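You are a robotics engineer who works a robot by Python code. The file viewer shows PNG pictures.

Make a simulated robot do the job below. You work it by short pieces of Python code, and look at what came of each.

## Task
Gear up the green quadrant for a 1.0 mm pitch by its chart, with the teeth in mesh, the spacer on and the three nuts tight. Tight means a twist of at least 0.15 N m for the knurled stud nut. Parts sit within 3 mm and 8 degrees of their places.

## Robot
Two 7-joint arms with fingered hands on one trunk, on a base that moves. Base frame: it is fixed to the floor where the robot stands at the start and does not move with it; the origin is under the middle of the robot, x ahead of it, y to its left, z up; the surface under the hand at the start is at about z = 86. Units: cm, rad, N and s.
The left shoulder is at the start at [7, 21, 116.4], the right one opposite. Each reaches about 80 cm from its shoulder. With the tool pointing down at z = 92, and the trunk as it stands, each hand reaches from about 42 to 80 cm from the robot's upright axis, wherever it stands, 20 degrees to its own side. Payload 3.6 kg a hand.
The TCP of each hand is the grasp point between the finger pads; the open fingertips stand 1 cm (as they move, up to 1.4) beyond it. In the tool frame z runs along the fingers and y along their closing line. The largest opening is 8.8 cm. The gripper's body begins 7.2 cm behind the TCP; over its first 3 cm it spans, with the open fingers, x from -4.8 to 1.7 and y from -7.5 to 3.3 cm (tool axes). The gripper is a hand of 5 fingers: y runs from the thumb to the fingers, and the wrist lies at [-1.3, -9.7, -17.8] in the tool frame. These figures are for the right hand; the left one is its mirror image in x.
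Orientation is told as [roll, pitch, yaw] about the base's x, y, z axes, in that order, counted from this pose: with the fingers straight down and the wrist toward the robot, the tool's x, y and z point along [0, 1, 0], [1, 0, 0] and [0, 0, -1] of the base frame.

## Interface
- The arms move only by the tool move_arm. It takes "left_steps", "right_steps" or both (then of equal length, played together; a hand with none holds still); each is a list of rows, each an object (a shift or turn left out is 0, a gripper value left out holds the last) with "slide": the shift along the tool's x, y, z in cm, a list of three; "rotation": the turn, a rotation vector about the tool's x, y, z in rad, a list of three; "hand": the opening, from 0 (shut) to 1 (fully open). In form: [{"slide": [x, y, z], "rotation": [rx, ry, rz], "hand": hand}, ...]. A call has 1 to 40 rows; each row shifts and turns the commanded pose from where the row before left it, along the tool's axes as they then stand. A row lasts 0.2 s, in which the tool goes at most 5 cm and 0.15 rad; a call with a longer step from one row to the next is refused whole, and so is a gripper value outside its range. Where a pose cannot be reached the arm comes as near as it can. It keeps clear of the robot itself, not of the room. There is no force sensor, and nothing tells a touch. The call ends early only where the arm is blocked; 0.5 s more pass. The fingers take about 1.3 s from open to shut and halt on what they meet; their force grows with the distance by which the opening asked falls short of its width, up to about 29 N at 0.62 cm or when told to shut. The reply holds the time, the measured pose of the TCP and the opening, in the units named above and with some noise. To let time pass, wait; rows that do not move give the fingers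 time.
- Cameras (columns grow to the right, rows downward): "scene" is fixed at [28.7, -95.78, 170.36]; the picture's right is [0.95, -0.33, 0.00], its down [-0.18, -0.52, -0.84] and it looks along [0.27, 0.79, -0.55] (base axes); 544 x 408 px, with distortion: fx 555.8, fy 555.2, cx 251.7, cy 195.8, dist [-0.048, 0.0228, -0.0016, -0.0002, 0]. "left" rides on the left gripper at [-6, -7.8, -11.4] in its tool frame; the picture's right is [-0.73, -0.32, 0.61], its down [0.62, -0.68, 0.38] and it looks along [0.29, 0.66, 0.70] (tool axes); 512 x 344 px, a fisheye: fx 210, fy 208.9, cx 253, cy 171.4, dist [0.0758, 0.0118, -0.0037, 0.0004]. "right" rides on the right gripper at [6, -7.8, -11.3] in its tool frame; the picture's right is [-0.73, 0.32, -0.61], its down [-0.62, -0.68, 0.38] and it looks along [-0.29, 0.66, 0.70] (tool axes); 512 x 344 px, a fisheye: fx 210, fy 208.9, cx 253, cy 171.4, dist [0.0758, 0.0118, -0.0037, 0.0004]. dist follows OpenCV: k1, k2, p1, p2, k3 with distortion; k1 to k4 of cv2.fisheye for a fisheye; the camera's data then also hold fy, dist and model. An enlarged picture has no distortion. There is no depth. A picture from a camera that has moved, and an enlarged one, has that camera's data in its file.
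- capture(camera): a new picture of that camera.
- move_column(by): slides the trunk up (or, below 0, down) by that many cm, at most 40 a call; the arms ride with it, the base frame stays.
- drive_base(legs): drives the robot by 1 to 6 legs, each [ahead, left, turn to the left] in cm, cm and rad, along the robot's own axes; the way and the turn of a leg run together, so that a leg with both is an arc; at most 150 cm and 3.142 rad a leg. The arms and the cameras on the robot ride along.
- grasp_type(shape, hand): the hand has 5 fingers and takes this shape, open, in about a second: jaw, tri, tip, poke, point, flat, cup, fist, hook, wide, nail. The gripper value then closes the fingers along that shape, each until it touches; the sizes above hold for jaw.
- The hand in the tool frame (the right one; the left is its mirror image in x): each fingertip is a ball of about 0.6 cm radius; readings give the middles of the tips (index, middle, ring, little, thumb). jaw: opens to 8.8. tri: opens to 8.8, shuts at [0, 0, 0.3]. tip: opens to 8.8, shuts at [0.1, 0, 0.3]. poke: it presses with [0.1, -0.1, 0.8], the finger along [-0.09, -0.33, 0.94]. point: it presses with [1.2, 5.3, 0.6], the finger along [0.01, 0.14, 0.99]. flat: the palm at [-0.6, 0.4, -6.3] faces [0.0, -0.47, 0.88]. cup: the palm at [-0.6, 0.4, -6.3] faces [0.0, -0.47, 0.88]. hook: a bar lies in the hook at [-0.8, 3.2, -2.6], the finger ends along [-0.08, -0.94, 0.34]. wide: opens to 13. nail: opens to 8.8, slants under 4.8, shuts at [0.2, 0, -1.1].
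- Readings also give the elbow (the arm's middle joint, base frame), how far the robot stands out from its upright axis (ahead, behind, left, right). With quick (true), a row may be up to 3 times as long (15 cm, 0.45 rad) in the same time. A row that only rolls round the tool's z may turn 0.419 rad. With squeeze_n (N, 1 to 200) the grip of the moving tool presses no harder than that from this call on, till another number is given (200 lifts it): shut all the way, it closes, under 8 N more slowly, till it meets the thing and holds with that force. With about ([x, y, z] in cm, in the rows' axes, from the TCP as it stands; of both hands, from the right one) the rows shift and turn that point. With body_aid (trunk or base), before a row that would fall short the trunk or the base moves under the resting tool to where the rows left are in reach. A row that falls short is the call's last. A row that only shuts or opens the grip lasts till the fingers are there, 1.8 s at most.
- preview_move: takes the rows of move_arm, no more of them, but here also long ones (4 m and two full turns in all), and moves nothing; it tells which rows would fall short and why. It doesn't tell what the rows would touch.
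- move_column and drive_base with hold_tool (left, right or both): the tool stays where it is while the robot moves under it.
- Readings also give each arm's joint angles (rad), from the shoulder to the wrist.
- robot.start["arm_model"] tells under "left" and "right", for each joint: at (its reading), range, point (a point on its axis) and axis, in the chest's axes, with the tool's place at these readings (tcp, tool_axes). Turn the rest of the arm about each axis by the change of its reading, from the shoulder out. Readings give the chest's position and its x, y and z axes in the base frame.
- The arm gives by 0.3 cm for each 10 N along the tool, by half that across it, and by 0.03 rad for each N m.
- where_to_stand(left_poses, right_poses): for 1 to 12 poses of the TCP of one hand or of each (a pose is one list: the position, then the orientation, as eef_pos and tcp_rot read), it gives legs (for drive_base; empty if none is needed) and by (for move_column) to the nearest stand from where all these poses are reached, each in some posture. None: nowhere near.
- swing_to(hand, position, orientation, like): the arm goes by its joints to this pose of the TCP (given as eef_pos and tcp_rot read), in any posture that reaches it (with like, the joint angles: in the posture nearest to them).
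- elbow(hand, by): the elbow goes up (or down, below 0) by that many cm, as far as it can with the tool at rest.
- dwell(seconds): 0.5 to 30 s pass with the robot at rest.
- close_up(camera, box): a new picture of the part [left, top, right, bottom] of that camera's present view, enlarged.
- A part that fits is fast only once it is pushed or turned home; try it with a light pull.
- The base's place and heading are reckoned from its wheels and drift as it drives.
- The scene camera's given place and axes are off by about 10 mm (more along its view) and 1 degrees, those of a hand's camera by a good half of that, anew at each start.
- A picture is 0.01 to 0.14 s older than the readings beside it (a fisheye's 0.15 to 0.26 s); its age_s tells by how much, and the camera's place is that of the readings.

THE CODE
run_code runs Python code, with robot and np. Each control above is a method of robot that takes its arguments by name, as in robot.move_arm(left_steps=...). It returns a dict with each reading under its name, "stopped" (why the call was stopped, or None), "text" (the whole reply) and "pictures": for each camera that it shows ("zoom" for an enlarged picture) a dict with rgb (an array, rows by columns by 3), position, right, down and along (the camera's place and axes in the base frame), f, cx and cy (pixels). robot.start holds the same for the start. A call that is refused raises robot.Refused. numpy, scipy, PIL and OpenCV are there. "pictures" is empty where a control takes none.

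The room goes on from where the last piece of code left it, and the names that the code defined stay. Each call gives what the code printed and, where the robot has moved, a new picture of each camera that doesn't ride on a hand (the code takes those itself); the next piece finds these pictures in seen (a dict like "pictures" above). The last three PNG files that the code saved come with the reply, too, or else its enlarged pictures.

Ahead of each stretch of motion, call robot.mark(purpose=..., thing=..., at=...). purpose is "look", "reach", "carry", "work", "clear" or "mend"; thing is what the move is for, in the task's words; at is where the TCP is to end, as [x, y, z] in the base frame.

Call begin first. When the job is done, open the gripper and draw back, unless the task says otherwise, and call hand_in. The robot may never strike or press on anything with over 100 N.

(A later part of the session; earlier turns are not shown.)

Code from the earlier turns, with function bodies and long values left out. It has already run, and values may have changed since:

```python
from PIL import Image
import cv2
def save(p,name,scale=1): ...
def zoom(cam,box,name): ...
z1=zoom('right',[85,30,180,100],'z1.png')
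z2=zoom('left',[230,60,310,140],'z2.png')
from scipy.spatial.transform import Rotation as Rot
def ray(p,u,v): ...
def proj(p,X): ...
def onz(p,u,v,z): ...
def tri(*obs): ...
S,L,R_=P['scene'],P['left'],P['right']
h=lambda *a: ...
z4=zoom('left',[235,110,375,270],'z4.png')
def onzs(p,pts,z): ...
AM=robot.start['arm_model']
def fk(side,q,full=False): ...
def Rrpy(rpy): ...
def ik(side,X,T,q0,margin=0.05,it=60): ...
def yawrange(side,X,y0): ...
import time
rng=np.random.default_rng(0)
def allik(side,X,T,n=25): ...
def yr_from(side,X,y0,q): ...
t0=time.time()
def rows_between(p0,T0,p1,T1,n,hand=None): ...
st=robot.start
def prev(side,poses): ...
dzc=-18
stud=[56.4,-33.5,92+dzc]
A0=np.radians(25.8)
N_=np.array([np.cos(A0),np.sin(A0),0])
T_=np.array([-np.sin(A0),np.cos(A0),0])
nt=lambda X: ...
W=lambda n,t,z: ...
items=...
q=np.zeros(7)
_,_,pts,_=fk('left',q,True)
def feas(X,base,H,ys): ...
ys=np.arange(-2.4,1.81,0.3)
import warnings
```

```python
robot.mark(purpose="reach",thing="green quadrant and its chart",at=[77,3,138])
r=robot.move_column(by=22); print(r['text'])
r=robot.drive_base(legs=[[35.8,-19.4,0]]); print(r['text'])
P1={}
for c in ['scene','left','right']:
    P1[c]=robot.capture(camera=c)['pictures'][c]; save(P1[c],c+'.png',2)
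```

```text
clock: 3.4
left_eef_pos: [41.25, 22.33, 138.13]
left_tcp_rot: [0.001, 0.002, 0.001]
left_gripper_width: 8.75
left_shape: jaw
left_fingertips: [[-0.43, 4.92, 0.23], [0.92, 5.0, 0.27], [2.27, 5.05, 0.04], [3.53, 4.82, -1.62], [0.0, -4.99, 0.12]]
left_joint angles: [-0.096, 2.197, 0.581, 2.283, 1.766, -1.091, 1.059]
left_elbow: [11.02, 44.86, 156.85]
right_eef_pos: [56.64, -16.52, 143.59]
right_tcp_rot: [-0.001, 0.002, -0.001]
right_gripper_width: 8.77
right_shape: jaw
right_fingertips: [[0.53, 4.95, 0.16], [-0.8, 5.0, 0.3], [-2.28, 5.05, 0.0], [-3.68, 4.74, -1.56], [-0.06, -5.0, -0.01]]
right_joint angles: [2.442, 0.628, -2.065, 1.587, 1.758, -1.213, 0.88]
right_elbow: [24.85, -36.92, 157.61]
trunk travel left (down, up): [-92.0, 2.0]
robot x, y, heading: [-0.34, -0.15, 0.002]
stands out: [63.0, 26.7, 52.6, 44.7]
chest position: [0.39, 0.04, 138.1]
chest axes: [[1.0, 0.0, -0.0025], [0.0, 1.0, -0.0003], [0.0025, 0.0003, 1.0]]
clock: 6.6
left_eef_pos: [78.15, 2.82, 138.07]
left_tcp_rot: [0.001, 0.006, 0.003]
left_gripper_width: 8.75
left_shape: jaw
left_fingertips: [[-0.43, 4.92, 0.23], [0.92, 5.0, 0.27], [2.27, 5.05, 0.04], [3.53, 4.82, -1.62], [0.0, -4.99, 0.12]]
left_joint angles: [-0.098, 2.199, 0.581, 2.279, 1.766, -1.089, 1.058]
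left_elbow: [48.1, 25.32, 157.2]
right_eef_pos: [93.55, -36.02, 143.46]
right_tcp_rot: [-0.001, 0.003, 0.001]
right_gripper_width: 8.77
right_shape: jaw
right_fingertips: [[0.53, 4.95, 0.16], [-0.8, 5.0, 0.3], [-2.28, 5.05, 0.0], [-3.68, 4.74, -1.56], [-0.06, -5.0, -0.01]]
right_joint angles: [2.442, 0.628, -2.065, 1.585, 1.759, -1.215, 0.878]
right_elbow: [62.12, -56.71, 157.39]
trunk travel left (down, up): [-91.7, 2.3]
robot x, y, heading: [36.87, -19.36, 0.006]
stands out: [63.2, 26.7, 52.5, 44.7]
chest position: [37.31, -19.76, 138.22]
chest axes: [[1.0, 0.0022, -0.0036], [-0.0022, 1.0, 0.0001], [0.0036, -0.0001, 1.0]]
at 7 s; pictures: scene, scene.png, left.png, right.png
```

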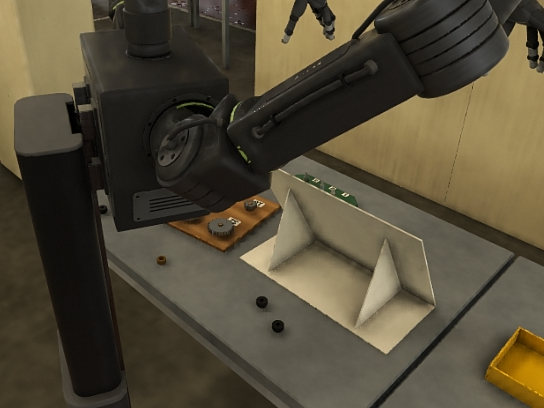

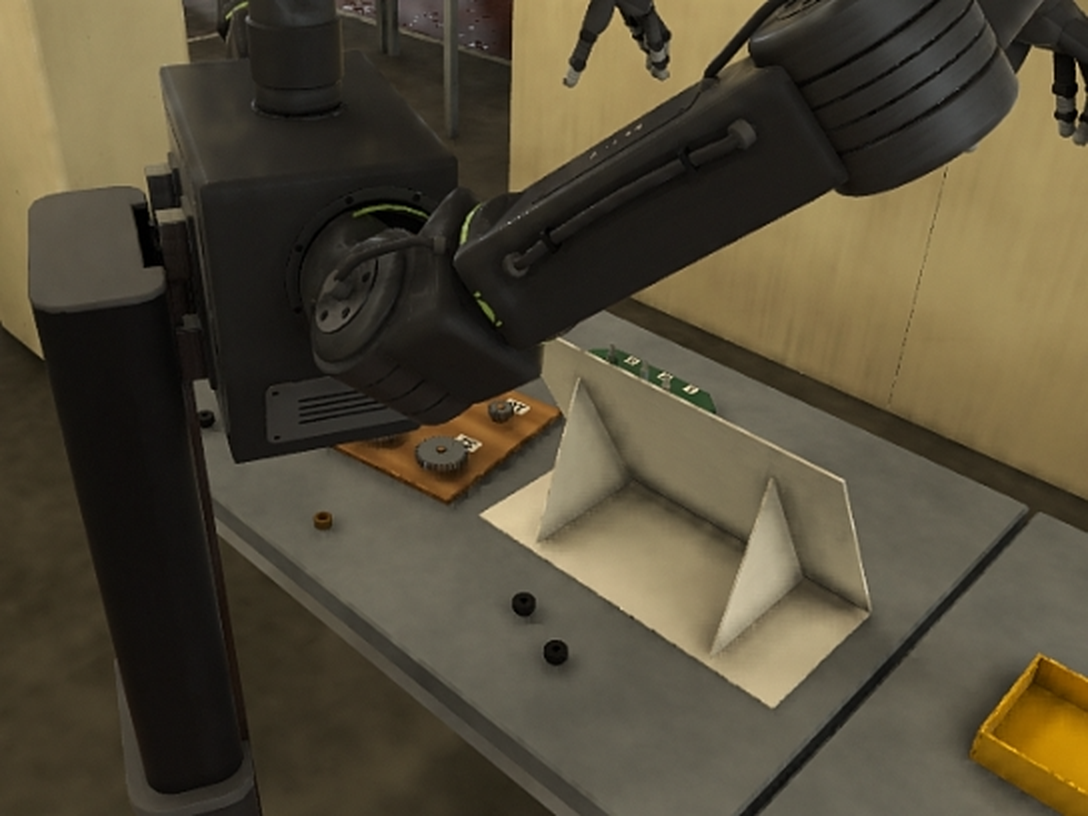

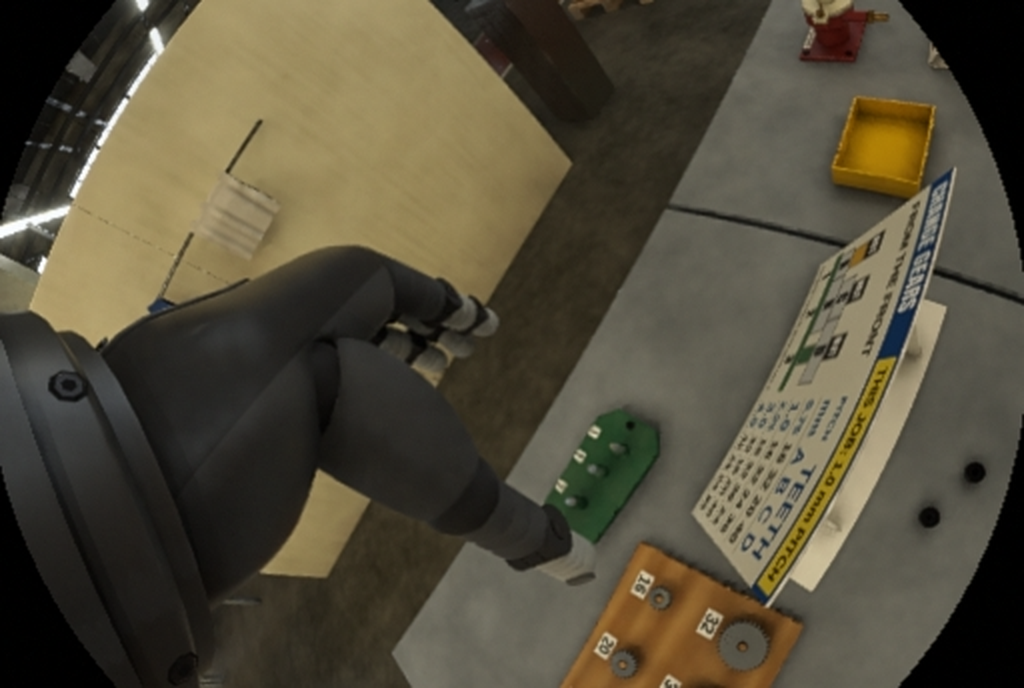

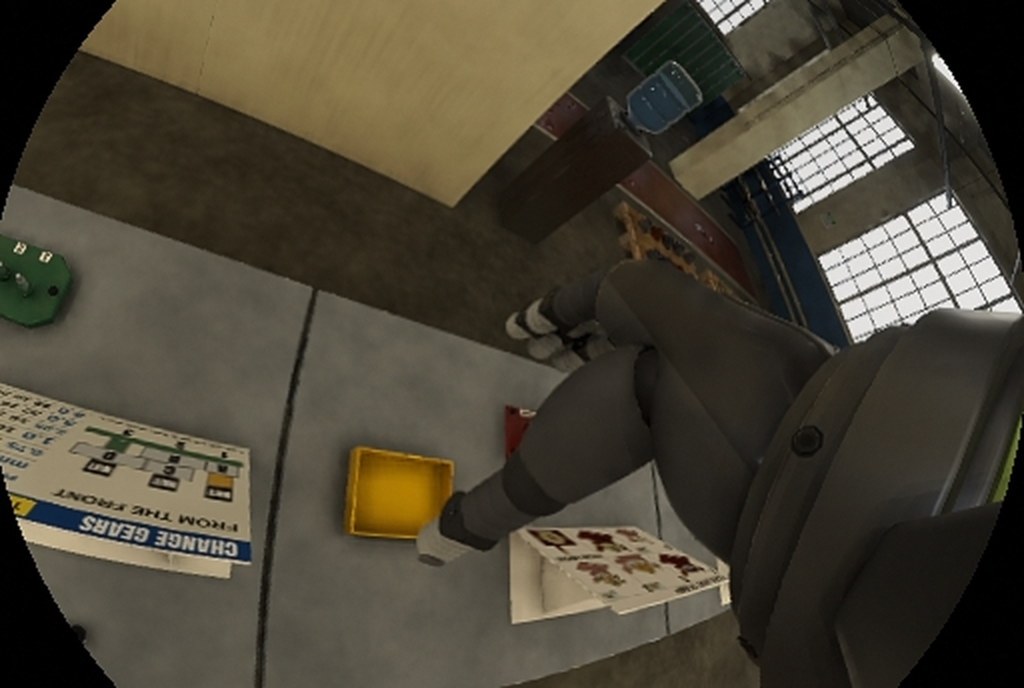

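```python
L1,R1=P1['left'],P1['right']
def zraw(cam,box): return robot.close_up(camera=cam,box=[int(b) for b in box])['pictures']['zoom']
# chart corners from left cam
bl=onz(L1,*h(694,514),87); 
print(bl,nt(bl)); tl=onz(L1,*h(765,606),112.5);tr=onz(L1,*h(956,168),112.5); print(tl,tr,nt(tl),nt(tr))
def rectify(p,O,U,V,w,hh,ppc):
    uu,vv=np.meshgrid(np.arange(int(w*ppc))/ppc,np.arange(int(hh*ppc))/ppc)
    X=O+uu.reshape(-1,1)*U+vv.reshape(-1,1)*V
    q=proj(p,X).astype(np.float32).reshape(uu.shape+(2,))
    return cv2.remap(p['rgb'],q[...,0],q[...,1],cv2.INTER_CUBIC)
U=(tl-tr);wd=np.linalg.norm(U);U/=wd;V=bl-tl;ht=np.linalg.norm(V);V/=ht;print(wd,ht)
c1=zraw('left',[340,190,450,305]); c2=zraw('right',[15,195,135,290]); c3=zraw('left',[385,85,485,205])
Image.fromarray(rectify(c1,tr+U*wd*0.45,U,V,wd*0.6,ht,30)).save('a.png')
Image.fromarray(rectify(c2,tr-U*2-V*2,U,V,wd*0.65,ht+4,30)).save('b.png')
Image.fromarray(rectify(c3,tr-U,U,V,wd*0.6,ht,30)).save('c.png')
```

```text
[80.641  7.942 87.   ] (76.1, -27.9)
[ 67.406   2.148 112.5  ] [ 85.184 -36.416 112.5  ] (61.6, -27.4) (60.8, -69.9)
42.464657083640645 29.30862629289407
at 7 s; pictures: a.png, b.png, c.png
```

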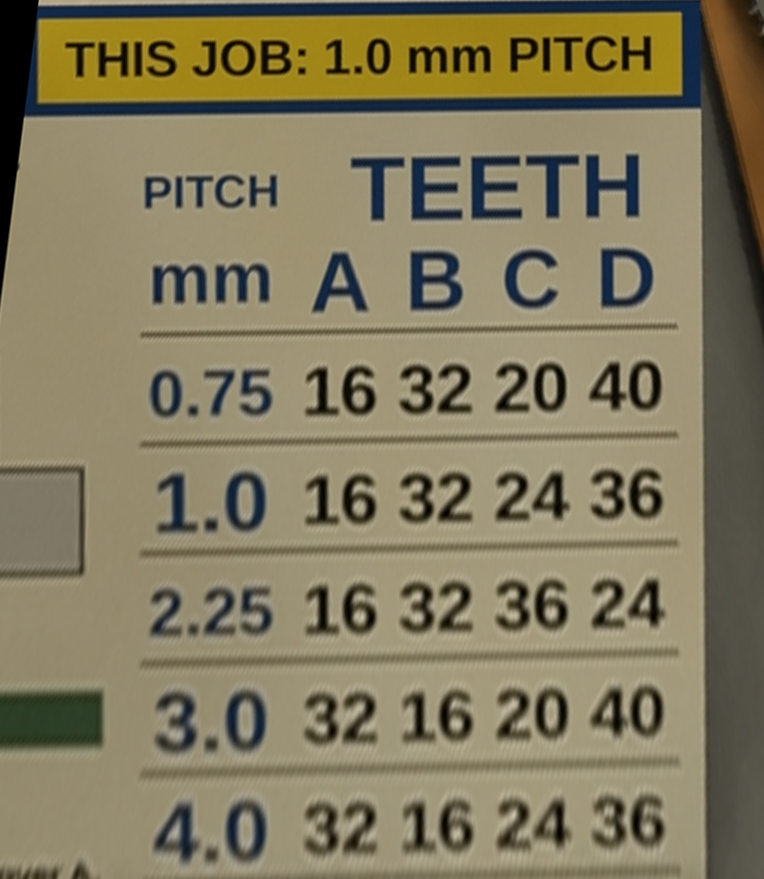

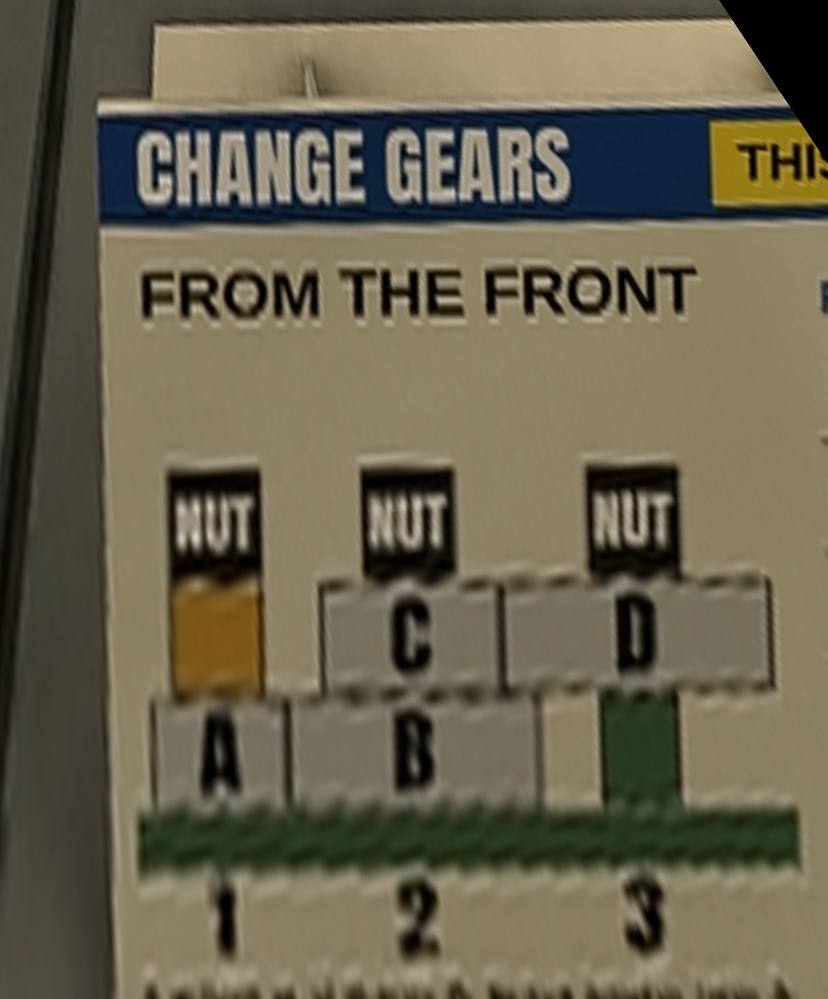

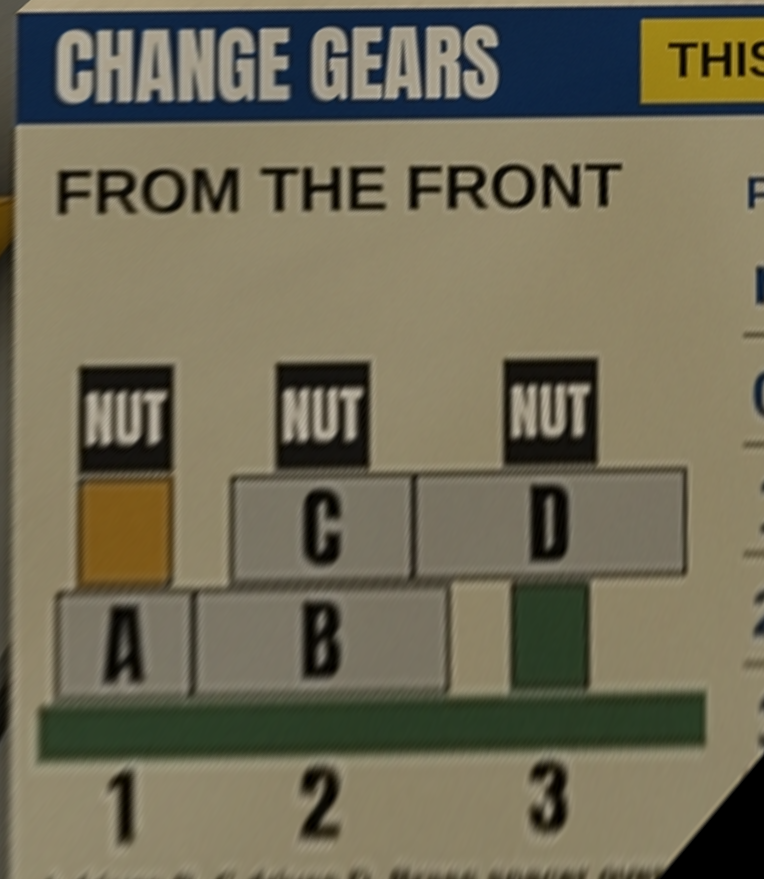

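```python
c4=zraw('left',[345,170,405,265]); c5=zraw('left',[372,120,432,205])
a=rectify(c4,tr+V*ht*0.85+U*8,U,V,wd-6,ht*0.4,28); b=rectify(c5,tr+V*ht*0.85-U,U,V,wd-6,ht*0.4,28)
Image.fromarray(np.vstack([a,b])).save('a.png')
q1=zraw('left',[265,195,345,275]); save(q1,'b.png',2)
q2=zraw('scene',[290,160,370,220]); save(q2,'c.png',2)
```

```text
at 7 s; pictures: a.png, b.png, c.png
```

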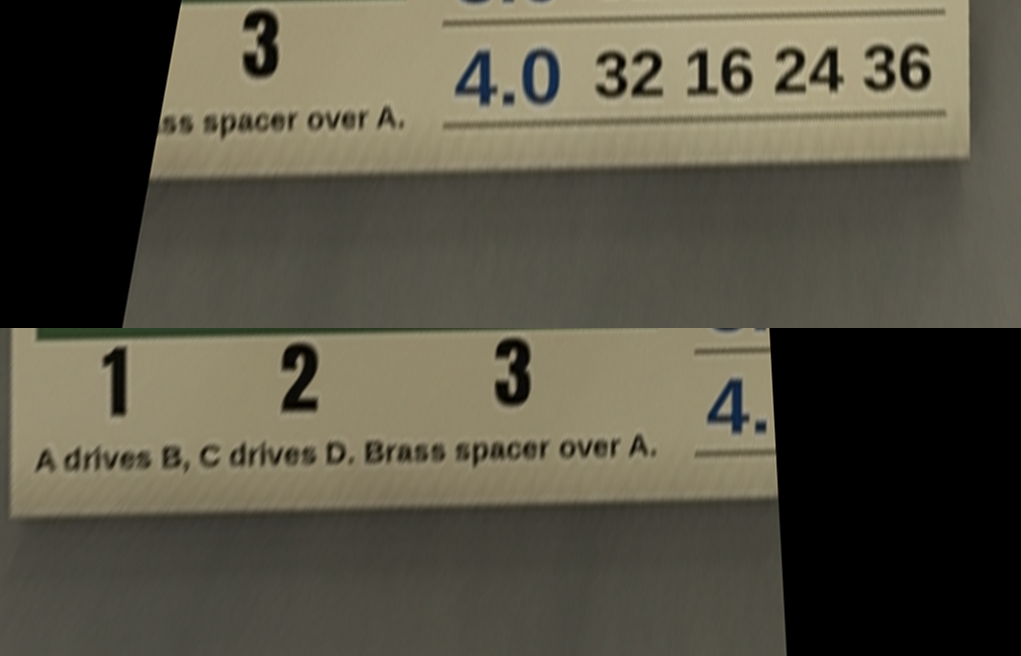

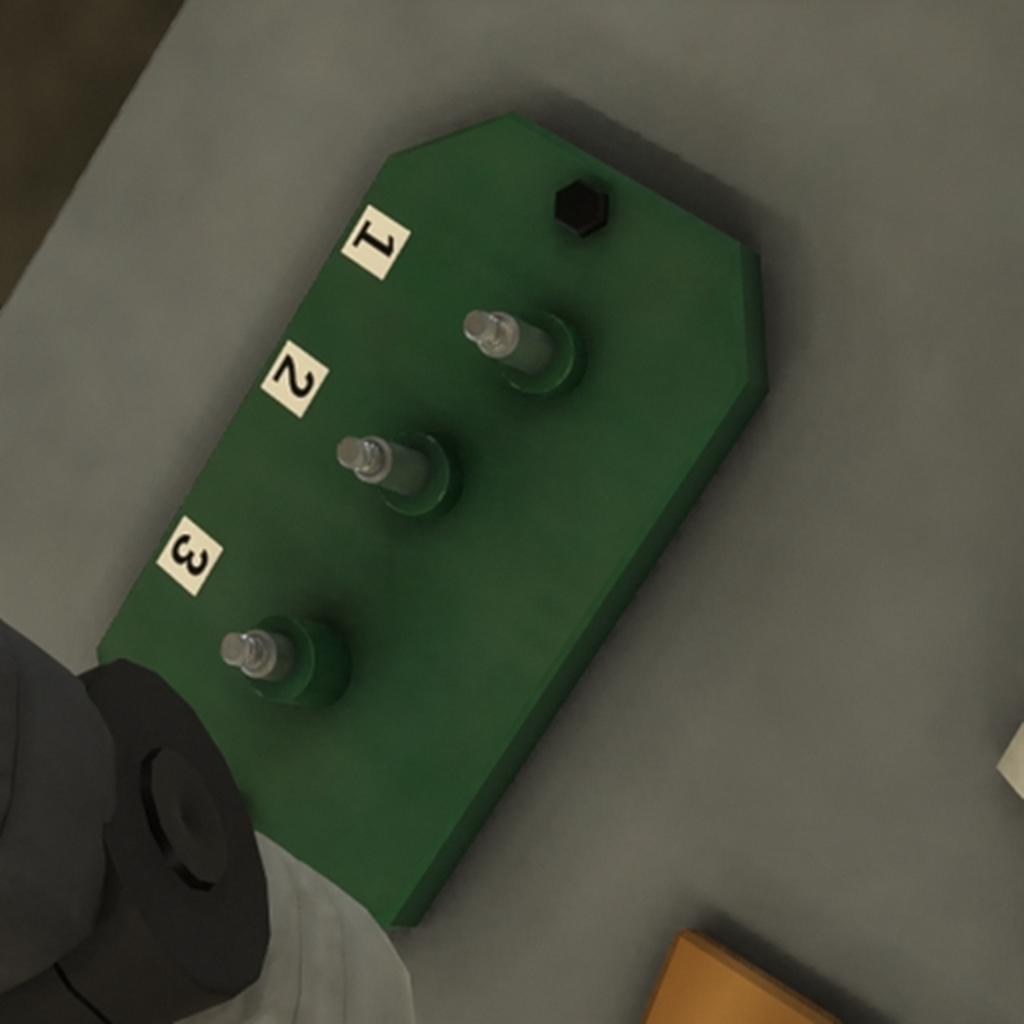

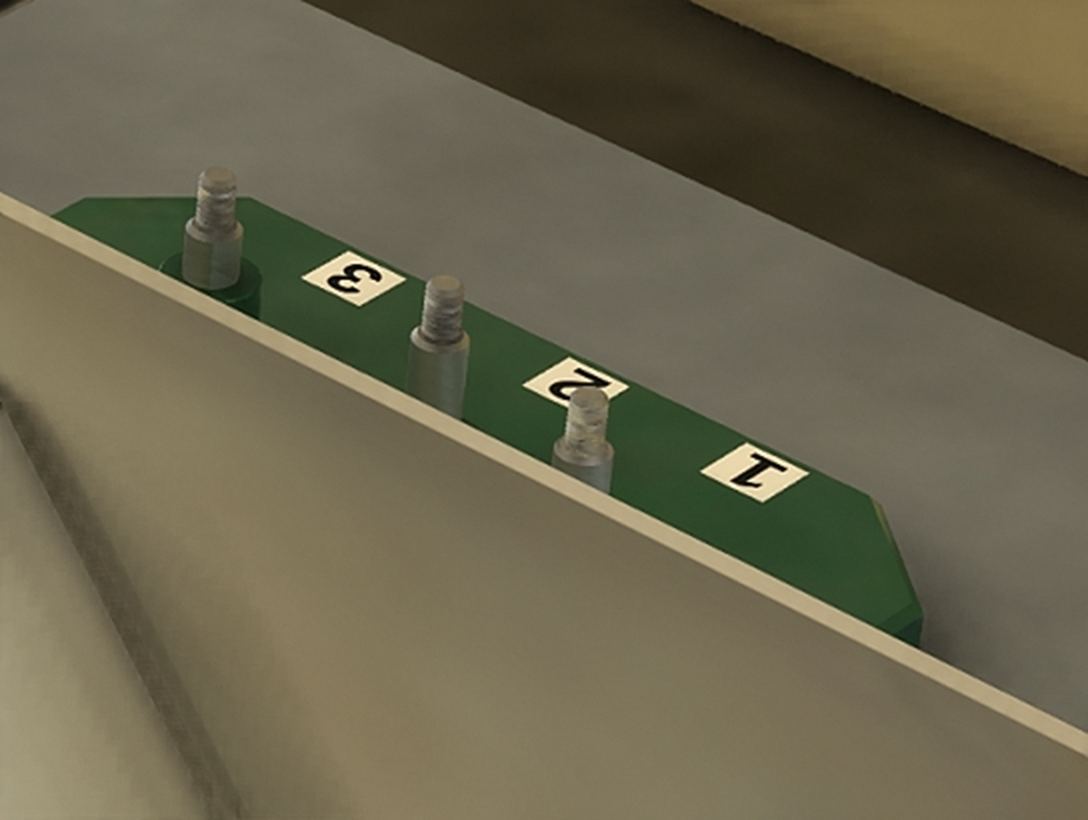

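```python
for i in range(4):
    c=robot.capture(camera='left'); print(list(c.keys()) if i==0 else '',c['pictures']['left']['position'],c['pictures']['left']['along'],c['pictures']['left']['age_s'],c['text'][:200])
    time.sleep(0.3)
last=r
CH=np.array(r['chest position']);CA=np.array(r['chest axes']).T
def toC(X,T): return CA.T@(np.array(X)-CH),CA.T@T
def pathcheck(q0,q1,n=10):
    for s in np.linspace(0,1,n+1):
        x,t,pts,_=fk('left',q0+(q1-q0)*s,True); f=lambda v:(nt(CH+CA@v),round((CH+CA@v)[2]))
        print(round(s,1),'tcp',f(x),'wrist',f(pts[5]),'elbow',f(pts[3]),'z',t[:,2].round(2))
Xt=[72,19,104];rp=[0.0,0.0,-0.2]
sol=allik('left',*toC(Xt,Rrpy(rp)),40)
sol=[q for q in sol if q[1]<1.5 and q[4]>-0.5 and q[5]<0]
for q in sorted(sol,key=lambda q:q[0]): print(q.round(2),fk('left',q,True)[2][3].round(0))
```

```text
['stopped', 'text', 'taken', 'pictures'] [ 70.74  -3.37 149.38] [ 0.654  0.29  -0.699] 0.201 taken
 [ 70.74  -3.37 149.38] [ 0.654  0.29  -0.699] 0.201 taken
 [ 70.74  -3.37 149.38] [ 0.654  0.29  -0.699] 0.201 taken
 [ 70.74  -3.37 149.38] [ 0.654  0.29  -0.699] 0.201 taken
[-0.79  0.96  0.49  2.19  0.96 -0.88  0.07] [ -3.  47. -13.]
[-0.56  0.67  0.51  2.19  0.93 -1.16 -0.16] [ -3.  41. -21.]
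[-0.43  0.49  0.56  2.19  0.87 -1.33 -0.31] [ -2.  37. -25.]
[-0.43  0.48  0.56  2.19  0.87 -1.33 -0.31] [ -2.  37. -25.]
[ 2.83  1.21  2.52  2.19 -0.22 -0.31  1.9 ] [12. 50.  8.]
at 7 s; pictures: none, as the robot has not moved
```

```python
def family(X,T,q,steps=25,ds=0.15):
    Xc,Tc=toC(X,T); out=[q]
    for s in (1,-1):
        qq=q.copy(); pn=None
        for i in range(steps):
            x,t,pts,axs=fk('left',qq,True); J=np.r_[np.cross(axs,x-pts).T/20,axs.T]
            n=np.linalg.svd(J)[2][-1]
            if pn is None: n=n*np.sign(n[0])*s
            elif n@pn<0:n=-n
            pn=n; q2,ok=ik('left',Xc,Tc,qq+n*ds)
            if not ok or np.linalg.norm(q2-qq)<ds/3:break
            qq=q2; out=out+[qq] if s==1 else [qq]+out
    return out
F=family(Xt,Rrpy(rp),sorted(sol,key=lambda q:q[0])[0],ds=0.3)
for q in F: print(q.round(2),fk('left',q,True)[2][3].round(0))
qn=np.array(last['left_joint angles'])
x,t=fk('left',qn);print(CH+CA@x,last['left_eef_pos'])
```

```text
[-1.1   1.2   0.61  2.19  0.91 -0.64  0.33] [-1. 50. -6.]
[-0.94  1.1   0.53  2.19  0.95 -0.74  0.21] [-2. 49. -9.]
[-0.79  0.96  0.49  2.19  0.96 -0.88  0.07] [ -3.  47. -13.]
[-0.65  0.79  0.49  2.19  0.95 -1.04 -0.06] [ -4.  44. -18.]
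[-0.53  0.63  0.52  2.19  0.92 -1.2  -0.2 ] [ -3.  40. -22.]
[-0.41  0.46  0.57  2.19  0.86 -1.35 -0.33] [ -2.  36. -26.]
[ 78.082   2.658 138.268] [78.15, 2.82, 138.07]
at 7 s; pictures: none, as the robot has not moved
```

```python
RNG=np.array(AM['left']['range'])
def marg(q): return np.minimum(q-RNG[:,0],RNG[:,1]-q).min()
def best(X,rp,dH=0):
    X=np.array(X,float)-[0,0,dH]; T=Rrpy(rp); Xc,Tc=toC(X,T); b=None
    for seed in ([1.0,0.8,-1.0,1.8,0.8,-0.9,0.7],[0,0.8,-0.3,2.2,0.4,-1.,0.4],[-0.6,0.9,0.3,2.2,0.8,-0.8,0.2],[1.8,0.9,-2,2,1,-0.8,1]):
        q,o=ik('left',Xc,Tc,seed,margin=0.02,it=25)
        if o and q[1]<1.5:
            for f in family(X,T,q,steps=8,ds=0.35):
                if f[1]<1.35 and f[0]<1.8 and (b is None or marg(f)>marg(b)):b=f
            if b is not None:break
    return b
ys=np.arange(-1.8,1.81,0.45);print(ys)
for k in ['g16','g32','g24','g36','s1','s3','spacer','nA','nB','nC']:
    for dz in (0,7):
        o=[best(np.array(items[k])+[0,0,dz],[0,0,y]) for y in ys]
        print('%7s'%k,dz,' '.join('   --     ' if q is None else '%.2f(%4.1f)'%(marg(q),q[0]) for q in o))
```

```text
[-1.8  -1.35 -0.9  -0.45 -0.    0.45  0.9   1.35  1.8 ]
    g16 0 0.45( 1.0) 0.64( 0.4) 0.86(-0.2) 0.79(-0.1) 0.66( 0.1) 0.54(-0.4) 0.32(-0.3) 0.17(-0.2) 0.02( 0.0)
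    g16 7 0.41( 1.2) 0.47(-0.1) 0.63(-0.5) 0.52(-0.6) 0.44(-0.7) 0.37(-0.6) 0.14( 1.3) 0.02( 1.6)    --     
    g32 0 0.74( 0.6) 0.66(-0.3) 0.51(-0.6) 0.47(-0.6) 0.39( 0.6) 0.35(-0.8) 0.35(-0.7) 0.17(-0.6)    --     
    g32 7 0.33(-0.5) 0.34(-0.8) 0.29(-0.8) 0.23(-0.9) 0.15(-1.0) 0.10(-0.5) 0.10(-0.7) 0.05(-0.6)    --     
    g24 0 0.18( 0.7) 0.26(-0.0) 0.44(-0.7) 0.43(-0.7) 0.50(-0.6) 0.54(-0.5) 0.54(-0.5) 0.34(-0.8) 0.21(-0.4)
    g24 7    --      0.12(-0.8) 0.19(-1.0) 0.25(-0.9) 0.38(-0.8) 0.38(-0.8) 0.40(-0.7) 0.20( 0.7) 0.33( 1.3)
    g36 0 0.44(-0.7) 0.26(-0.8) 0.25(-0.9) 0.36(-0.8) 0.35(-0.8) 0.14(-1.0) 0.24(-0.8) 0.26(-0.7) 0.05(-0.4)
    g36 7 0.05(-0.9) 0.12(-1.0) 0.20(-0.9) 0.19(-1.0) 0.29(-0.8) 0.19(-0.9) 0.14(-1.0) 0.13(-0.7)    --     
     s1 0    --      0.36( 1.0) 0.75( 0.9) 1.03( 0.9) 0.88( 1.0) 0.56( 1.1) 0.32( 1.4) 0.22( 1.3) 0.09( 0.8)
     s1 7 0.05( 1.3) 0.39( 1.2) 0.75( 1.2) 0.90( 1.0) 0.74( 1.1) 0.50( 1.4) 0.25( 1.5) 0.18( 1.6) 0.05( 1.6)
     s3 0    --         --      0.57( 0.8) 0.93( 0.7) 1.04( 0.8) 0.75( 1.1) 0.48( 1.2) 0.28( 1.3) 0.20( 1.3)
     s3 7    --      0.24( 1.2) 0.56( 0.9) 0.92( 0.9) 0.95( 1.1) 0.64( 1.2) 0.35( 1.4) 0.20( 1.5) 0.10( 1.6)
 spacer 0 0.47( 0.5) 0.47(-0.5) 0.46( 0.3) 0.44(-0.3) 0.37(-0.8) 0.23(-0.9) 0.12(-1.0) 0.10(-1.1) 0.07(-1.0)
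 spacer 7 0.05(-1.1) 0.02(-1.1) 0.05(-1.1)    --      0.16(-0.4) 0.05(-1.1)    --         --      0.04(-1.1)
     nA 0 0.62( 0.8) 0.52( 0.8) 0.47( 0.2) 0.46(-0.6) 0.44(-0.6) 0.23(-0.6) 0.05(-0.6)    --         --     
     nA 7 0.38( 1.1) 0.28( 1.2) 0.22( 0.3) 0.21(-0.8) 0.26(-0.7) 0.19(-0.8) 0.03(-0.7)    --         --     
     nB 0 0.71( 0.7) 0.61( 0.7) 0.51(-0.0) 0.51(-0.4) 0.33(-0.6) 0.17(-0.6) 0.02(-0.5)    --         --     
     nB 7 0.48( 0.7) 0.38( 1.1) 0.30( 1.0) 0.32(-0.5) 0.26(-0.6) 0.10(-0.6)    --         --         --     
     nC 0 0.04(-1.1) 0.02(-1.1) 0.22( 0.1) 0.13(-1.0) 0.24(-0.9) 0.29(-0.8) 0.19(-0.8) 0.20( 0.2) 0.22(-0.9)
     nC 7    --         --         --      0.06(-1.1) 0.12(-0.9) 0.22(-0.9) 0.15(-0.9) 0.12(-0.9) 0.15(-0.9)
at 7 s; pictures: none, as the robot has not moved
```

```python
Xt=[72,19,106];rp=[-0.25,-0.2,0.45]
qb=best(Xt,rp);print(qb,marg(qb))
for q in family(Xt,Rrpy(rp),qb,ds=0.3): print(q.round(2),fk('left',q,True)[2][3].round(0))
pathcheck(qn,qb)
```

```text
[-0.857  0.731  0.498  2.356  0.401 -0.807  0.907] 0.15710535171798723
[-1.08  0.99  0.53  2.36  0.2  -0.71  1.34] [ -6.  47. -10.]
[-0.96  0.87  0.5   2.36  0.3  -0.75  1.12] [ -7.  45. -13.]
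[-0.86  0.73  0.5   2.36  0.4  -0.81  0.91] [ -8.  43. -16.]
[-0.75  0.58  0.51  2.36  0.48 -0.88  0.69] [ -8.  39. -20.]
[-0.65  0.43  0.55  2.36  0.54 -0.97  0.49] [ -8.  35. -23.]
[-0.54  0.27  0.6   2.36  0.57 -1.08  0.3 ] [ -6.  31. -26.]
[-0.43  0.12  0.67  2.36  0.58 -1.19  0.11] [ -4.  26. -28.]
[-0.3  -0.03  0.76  2.36  0.56 -1.29 -0.07] [ -0.  22. -30.]
[-0.21 -0.12  0.82  2.36  0.54 -1.36 -0.19] [  2.  19. -30.]
0.0 tcp ((71.5, -31.6), 138) wrist ((63.3, -26.3), 156) elbow ((54.4, 1.6), 157) z [ 0. -0. -1.]
0.1 tcp ((73.6, -30.9), 136) wrist ((65.5, -24.2), 153) elbow ((56.2, 3.6), 153) z [ 0.04 -0.07 -1.  ]
0.2 tcp ((75.6, -30.1), 133) wrist ((67.4, -22.1), 150) elbow ((57.2, 5.3), 149) z [ 0.07 -0.13 -0.99]
0.3 tcp ((77.1, -29.0), 130) wrist ((68.7, -20.0), 146) elbow ((57.3, 6.8), 144) z [ 0.11 -0.18 -0.98]
0.4 tcp ((78.2, -27.6), 127) wrist ((69.4, -18.1), 143) elbow ((56.5, 8.1), 140) z [ 0.15 -0.22 -0.96]
0.5 tcp ((78.9, -26.0), 124) wrist ((69.4, -16.1), 139) elbow ((54.7, 9.0), 136) z [ 0.18 -0.25 -0.95]
0.6 tcp ((79.0, -24.0), 120) wrist ((68.8, -14.3), 135) elbow ((52.2, 9.6), 132) z [ 0.22 -0.26 -0.94]
0.7 tcp ((78.5, -21.9), 116) wrist ((67.5, -12.6), 131) elbow ((48.9, 9.8), 128) z [ 0.25 -0.25 -0.93]
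0.8 tcp ((77.3, -19.5), 113) wrist ((65.6, -11.1), 127) elbow ((45.0, 9.6), 125) z [ 0.27 -0.23 -0.93]
0.9 tcp ((75.5, -16.9), 109) wrist ((63.2, -9.7), 124) elbow ((40.6, 8.9), 123) z [ 0.29 -0.19 -0.94]
1.0 tcp ((73.1, -14.2), 106) wrist ((60.2, -8.6), 121) elbow ((36.1, 7.8), 122) z [ 0.28 -0.14 -0.95]
at 7 s; pictures: none, as the robot has not moved
```

```python
FR={}   # frames: name -> dict(state, pics)
def frame(name,state,cam='left',pics=()):
    FR[name]=dict(state=state,cam=cam,pics=list(pics))
b1=zraw('left',[280,265,405,344]); b1b=zraw('left',[440,215,505,280]); r1q=zraw('right',[0,105,60,170])
frame('L0',robot.start,'left',[z2,z4,L]); frame('R0',robot.start,'right',[z1,R_])
frame('L1',last,'left',[q1,b1,b1b,L1]); frame('R1',last,'right',[r1q,R1])
robot.mark(purpose="reach",thing="16-tooth gear (A)",at=[71.8,18.3,89])
r=robot.grasp_type(shape='tri',hand='left'); print(r['left_fingertips'])
r=robot.swing_to(hand='left',position=Xt,orientation=rp,like=[float(x) for x in qb]); print(r['text']); last=r
L2=robot.capture(camera='left')['pictures']['left']; save(L2,'left.png',2)
```

```text
[[-0.72, 4.9, 0.2], [0.72, 5.0, 0.3], [2.06, -0.55, -4.46], [3.12, -0.84, -4.73], [0.0, -4.99, 0.12]]
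clock: 10.8
left_eef_pos: [72.11, 18.88, 106.05]
left_tcp_rot: [-0.247, -0.198, 0.448]
left_gripper_width: 8.64
left_shape: tri
left_fingertips: [[-0.72, 4.9, 0.2], [0.72, 5.0, 0.3], [2.11, -0.63, -4.6], [3.14, -0.66, -5.21], [0.0, -4.99, 0.12]]
left_joint angles: [-0.836, 0.717, 0.494, 2.36, 0.41, -0.827, 0.88]
left_elbow: [28.85, 22.44, 121.25]
right_eef_pos: [93.38, -36.1, 143.69]
right_tcp_rot: [-0.001, 0.002, 0.001]
right_gripper_width: 8.77
right_shape: jaw
right_fingertips: [[0.53, 4.95, 0.16], [-0.8, 5.0, 0.3], [-2.28, 5.05, 0.0], [-3.68, 4.74, -1.56], [-0.06, -5.0, -0.01]]
right_joint angles: [2.44, 0.627, -2.065, 1.583, 1.759, -1.213, 0.876]
right_elbow: [61.96, -56.72, 157.19]
trunk travel left (down, up): [-91.7, 2.3]
robot x, y, heading: [36.87, -19.36, 0.006]
stands out: [63.0, 26.7, 49.5, 44.6]
chest position: [36.95, -19.62, 138.04]
chest axes: [[1.0, 0.0023, -0.0015], [-0.0023, 1.0, -0.0006], [0.0015, 0.0006, 1.0]]
at 11 s; pictures: scene, left.png
```

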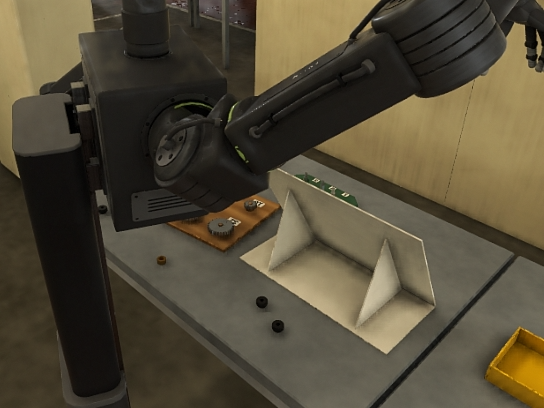

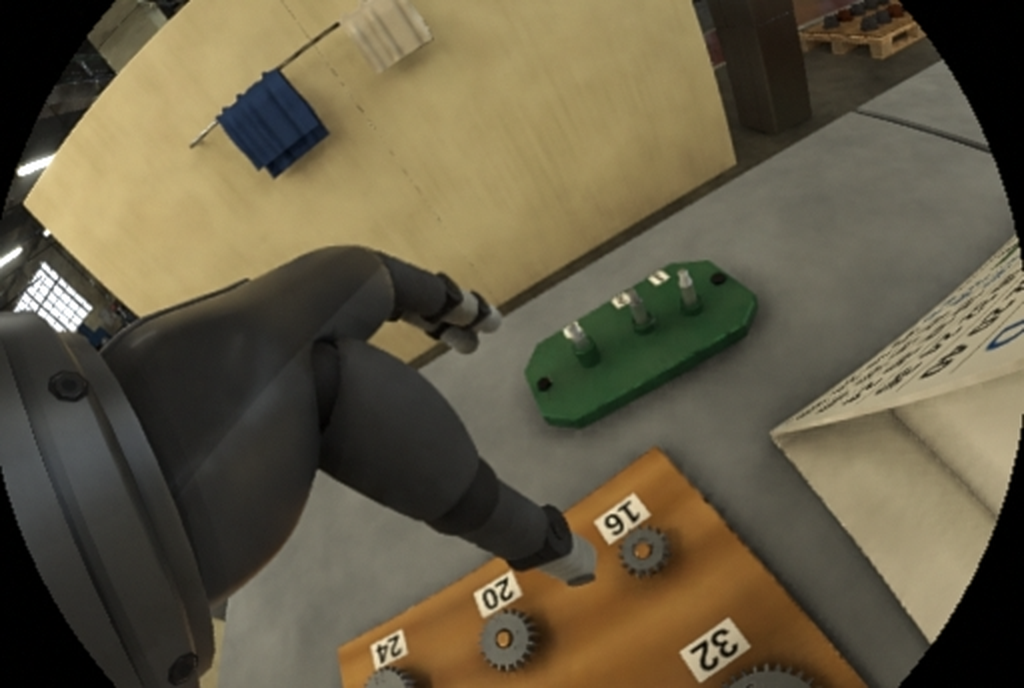

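```python
q3=zraw('left',[258,115,382,220]); b3=zraw('left',[285,215,365,300]); b4=zraw('left',[165,275,285,344]); b5=zraw('left',[330,290,420,344])
frame('L2',last,'left',[q3,b3,b4,b5,L2])
save(q3,'a.png',2);save(b3,'b.png',2);save(b1,'c.png',2)
print(b3['f'],q3['f'],b1['f'])
```

```text
966.1 763.3 559.0
at 11 s; pictures: a.png, b.png, c.png
```

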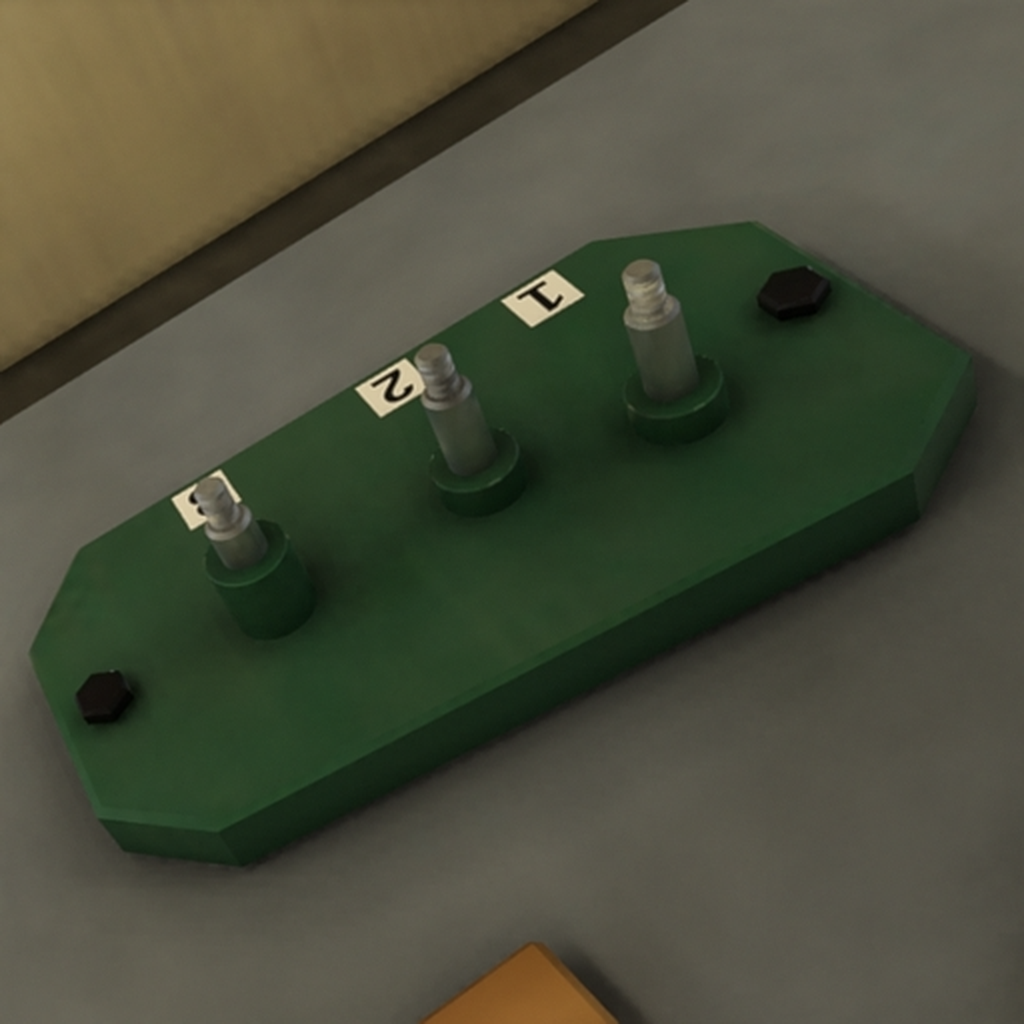

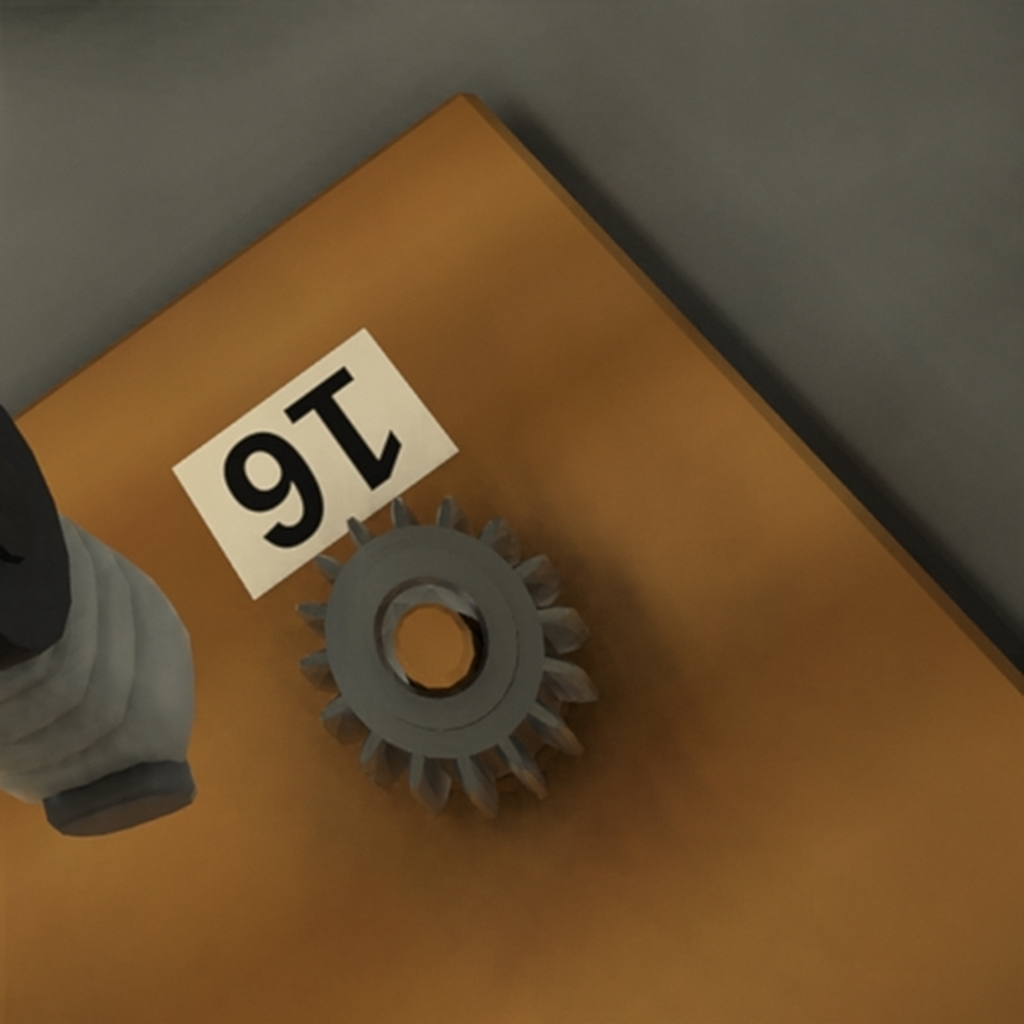

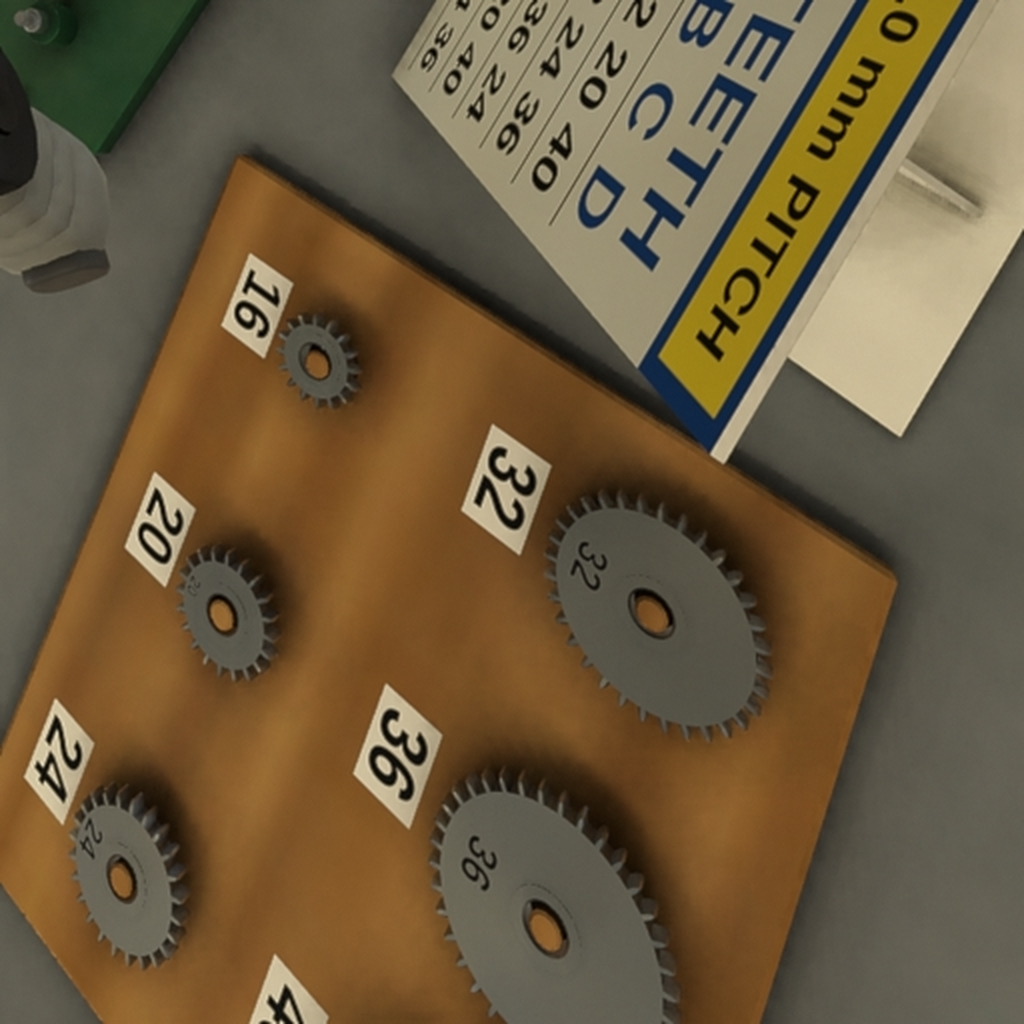

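```python
from scipy.ndimage import map_coordinates, gaussian_filter
PT={}
def setlab(name,p,cs,z):
    for i,c in enumerate(cs): PT[f'{name}_{i}']=onz(p,*h(*c),z)
setlab('q1',q1,[(371,205),(410,236),(382,279),(342,248)],88.5)
setlab('q2',q1,[(290,340),(329,372),(301,417),(261,385)],88.5)
setlab('q3',q1,[(184,516),(224,549),(196,595),(156,562)],88.5)
setlab('b16',b1,[(250,253),(294,281),(265,357),(220,326)],87.5)
setlab('b20',b1,[(157,473),(196,508),(165,585),(125,547)],87.5)
setlab('b24',b1,[(58,699),(94,740),(61,823),(25,778)],87.5)
setlab('b32',b1,[(494,424),(552,463),(520,554),(461,510)],87.5)
setlab('b36',b1,[(387,684),(443,735),(409,828),(353,772)],87.5)
LABS=['q1','q2','q3','b16','b20','b24','b32','b36']
def white(p): return gaussian_filter(p['rgb'][...,2].astype(float),0.6)
def findquad(p,c0,search=30,G=None):
    G=white(p) if G is None else G; H_,W_=G.shape
    c0=np.array(c0,float); cen=c0.mean(0)
    if not(-10<cen[0]<W_+10 and -10<cen[1]<H_+10): return None
    size=min(np.linalg.norm(c0[i]-c0[(i+1)%4]) for i in range(4))
    if size<12: return None
    def sides(c):
        o=[]
        for i in range(4):
            a,b=c[i],c[(i+1)%4]; d=(b-a)/np.linalg.norm(b-a); n=np.array([d[1],-d[0]])
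            if n@((a+b)/2-c.mean(0))<0:n=-n
            o.append((a+np.linspace(.12,.88,20)[:,None]*(b-a),n))
        return o
    sd=sides(c0); e=max(1.5,size*0.06)
    pin=np.vstack([s-n*e for s,n in sd]);pout=np.vstack([s+n*e for s,n in sd])
    bs=-1e9
    sh=np.stack(np.meshgrid(np.arange(-search,search+1,1.5),np.arange(-search,search+1,1.5)),-1).reshape(-1,2)
    f=lambda P_:map_coordinates(G,[(P_[None,:,1]+sh[:,1:2]),(P_[None,:,0]+sh[:,0:1])],order=1,mode='nearest')
    sc=np.clip(f(pin)-f(pout),-60,60).mean(1); k=sc.argmax()
    if sc[k]<18: return None
    c=c0+sh[k]
    for it,w in enumerate((max(3,e*1.6),2.5)):
        lines=[]
        for s,n in sides(c):
            ts=np.arange(-w,w+.01,.25); Q=s[:,None,:]+ts[None,:,None]*n
            ok=(Q[...,0].min(1)>1)&(Q[...,0].max(1)<W_-2)&(Q[...,1].min(1)>1)&(Q[...,1].max(1)<H_-2)
            v=map_coordinates(G,[Q[...,1],Q[...,0]],order=3,mode='nearest'); g=v[:,:-1]-v[:,1:]
            j=g.argmax(1); gm=g.max(1); wgt=np.clip(g-gm[:,None]*0.5,0,None); tt=(wgt*(ts[:-1]+.125)).sum(1)/(wgt.sum(1)+1e-9)
            ok&=gm>max(3,0.6*np.percentile(gm,80))
            if ok.sum()<8: lines.append(None);continue
            E=(s+tt[:,None]*n)[ok]
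            vx,vy,x0,y0=cv2.fitLine(E.astype(np.float32),cv2.DIST_WELSCH,0.4,0.01,0.01).ravel()
            res=np.abs((E-[x0,y0])@[vy,-vx])
            lines.append(np.array([vy,-vx,-(vy*x0-vx*y0)]) if (res<0.5).sum()>=9 else None)
        good=[]
        for i in range(4):
            if lines[i] is not None and lines[i-1] is not None:
                x=np.cross(lines[i],lines[i-1]); x=x[:2]/x[2]
                if np.linalg.norm(x-c[i])<w*2: c[i]=x;good.append(i)
    return c,good
def camdir(p,u,v):
    o,d=ray(p,u,v); B=np.array([p['right'],p['down'],p['along']]); d=np.linalg.solve(B.T,d); return d/np.linalg.norm(d)
def orth(p):
    B=np.array([p['right'],p['down'],p['along']]).T; u,s,vt=np.linalg.svd(B); return u@vt
OBS=[]
def addobs(fr,name,p,u,v,sig=0.5): OBS.append((fr,name,camdir(p,u,v),sig/p['f']))
def autolabels(fr,pics=None,search=30,corr=None,labs=None):
    n={}
    for p in (pics or FR[fr]['pics']):
        if p.get('model'): continue
        pc=corr(p) if corr else p; G=white(p)
        for l in (labs or LABS):
            Xs=np.array([PT[f'{l}_{i}'] for i in range(4)])
            if ((Xs-pc['position'])@pc['along']).min()<3: continue
            o=findquad(p,proj(pc,Xs),search,G)
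            if o is None: continue
            for i in o[1]: addobs(fr,f'{l}_{i}',p,*o[0][i],sig=0.5)
            n[l]=n.get(l,0)+len(o[1])
    return n
for fr in ['L0','R0','L1','R1','L2']: print(fr,autolabels(fr,search=36))
```

```text
L0 {'q1': 4, 'q2': 4, 'q3': 4, 'b16': 4, 'b20': 2, 'b24': 4, 'b32': 4, 'b36': 4}
R0 {'q2': 2, 'q3': 4, 'b16': 2}
L1 {'q1': 4, 'q2': 4, 'q3': 4, 'b16': 8, 'b20': 5, 'b24': 4, 'b32': 8, 'b36': 8}
R1 {'q3': 2}
L2 {'q1': 4, 'q2': 2, 'q3': 2, 'b16': 4, 'b20': 4, 'b24': 4, 'b32': 4}
at 11 s; pictures: none, as the robot has not moved
```

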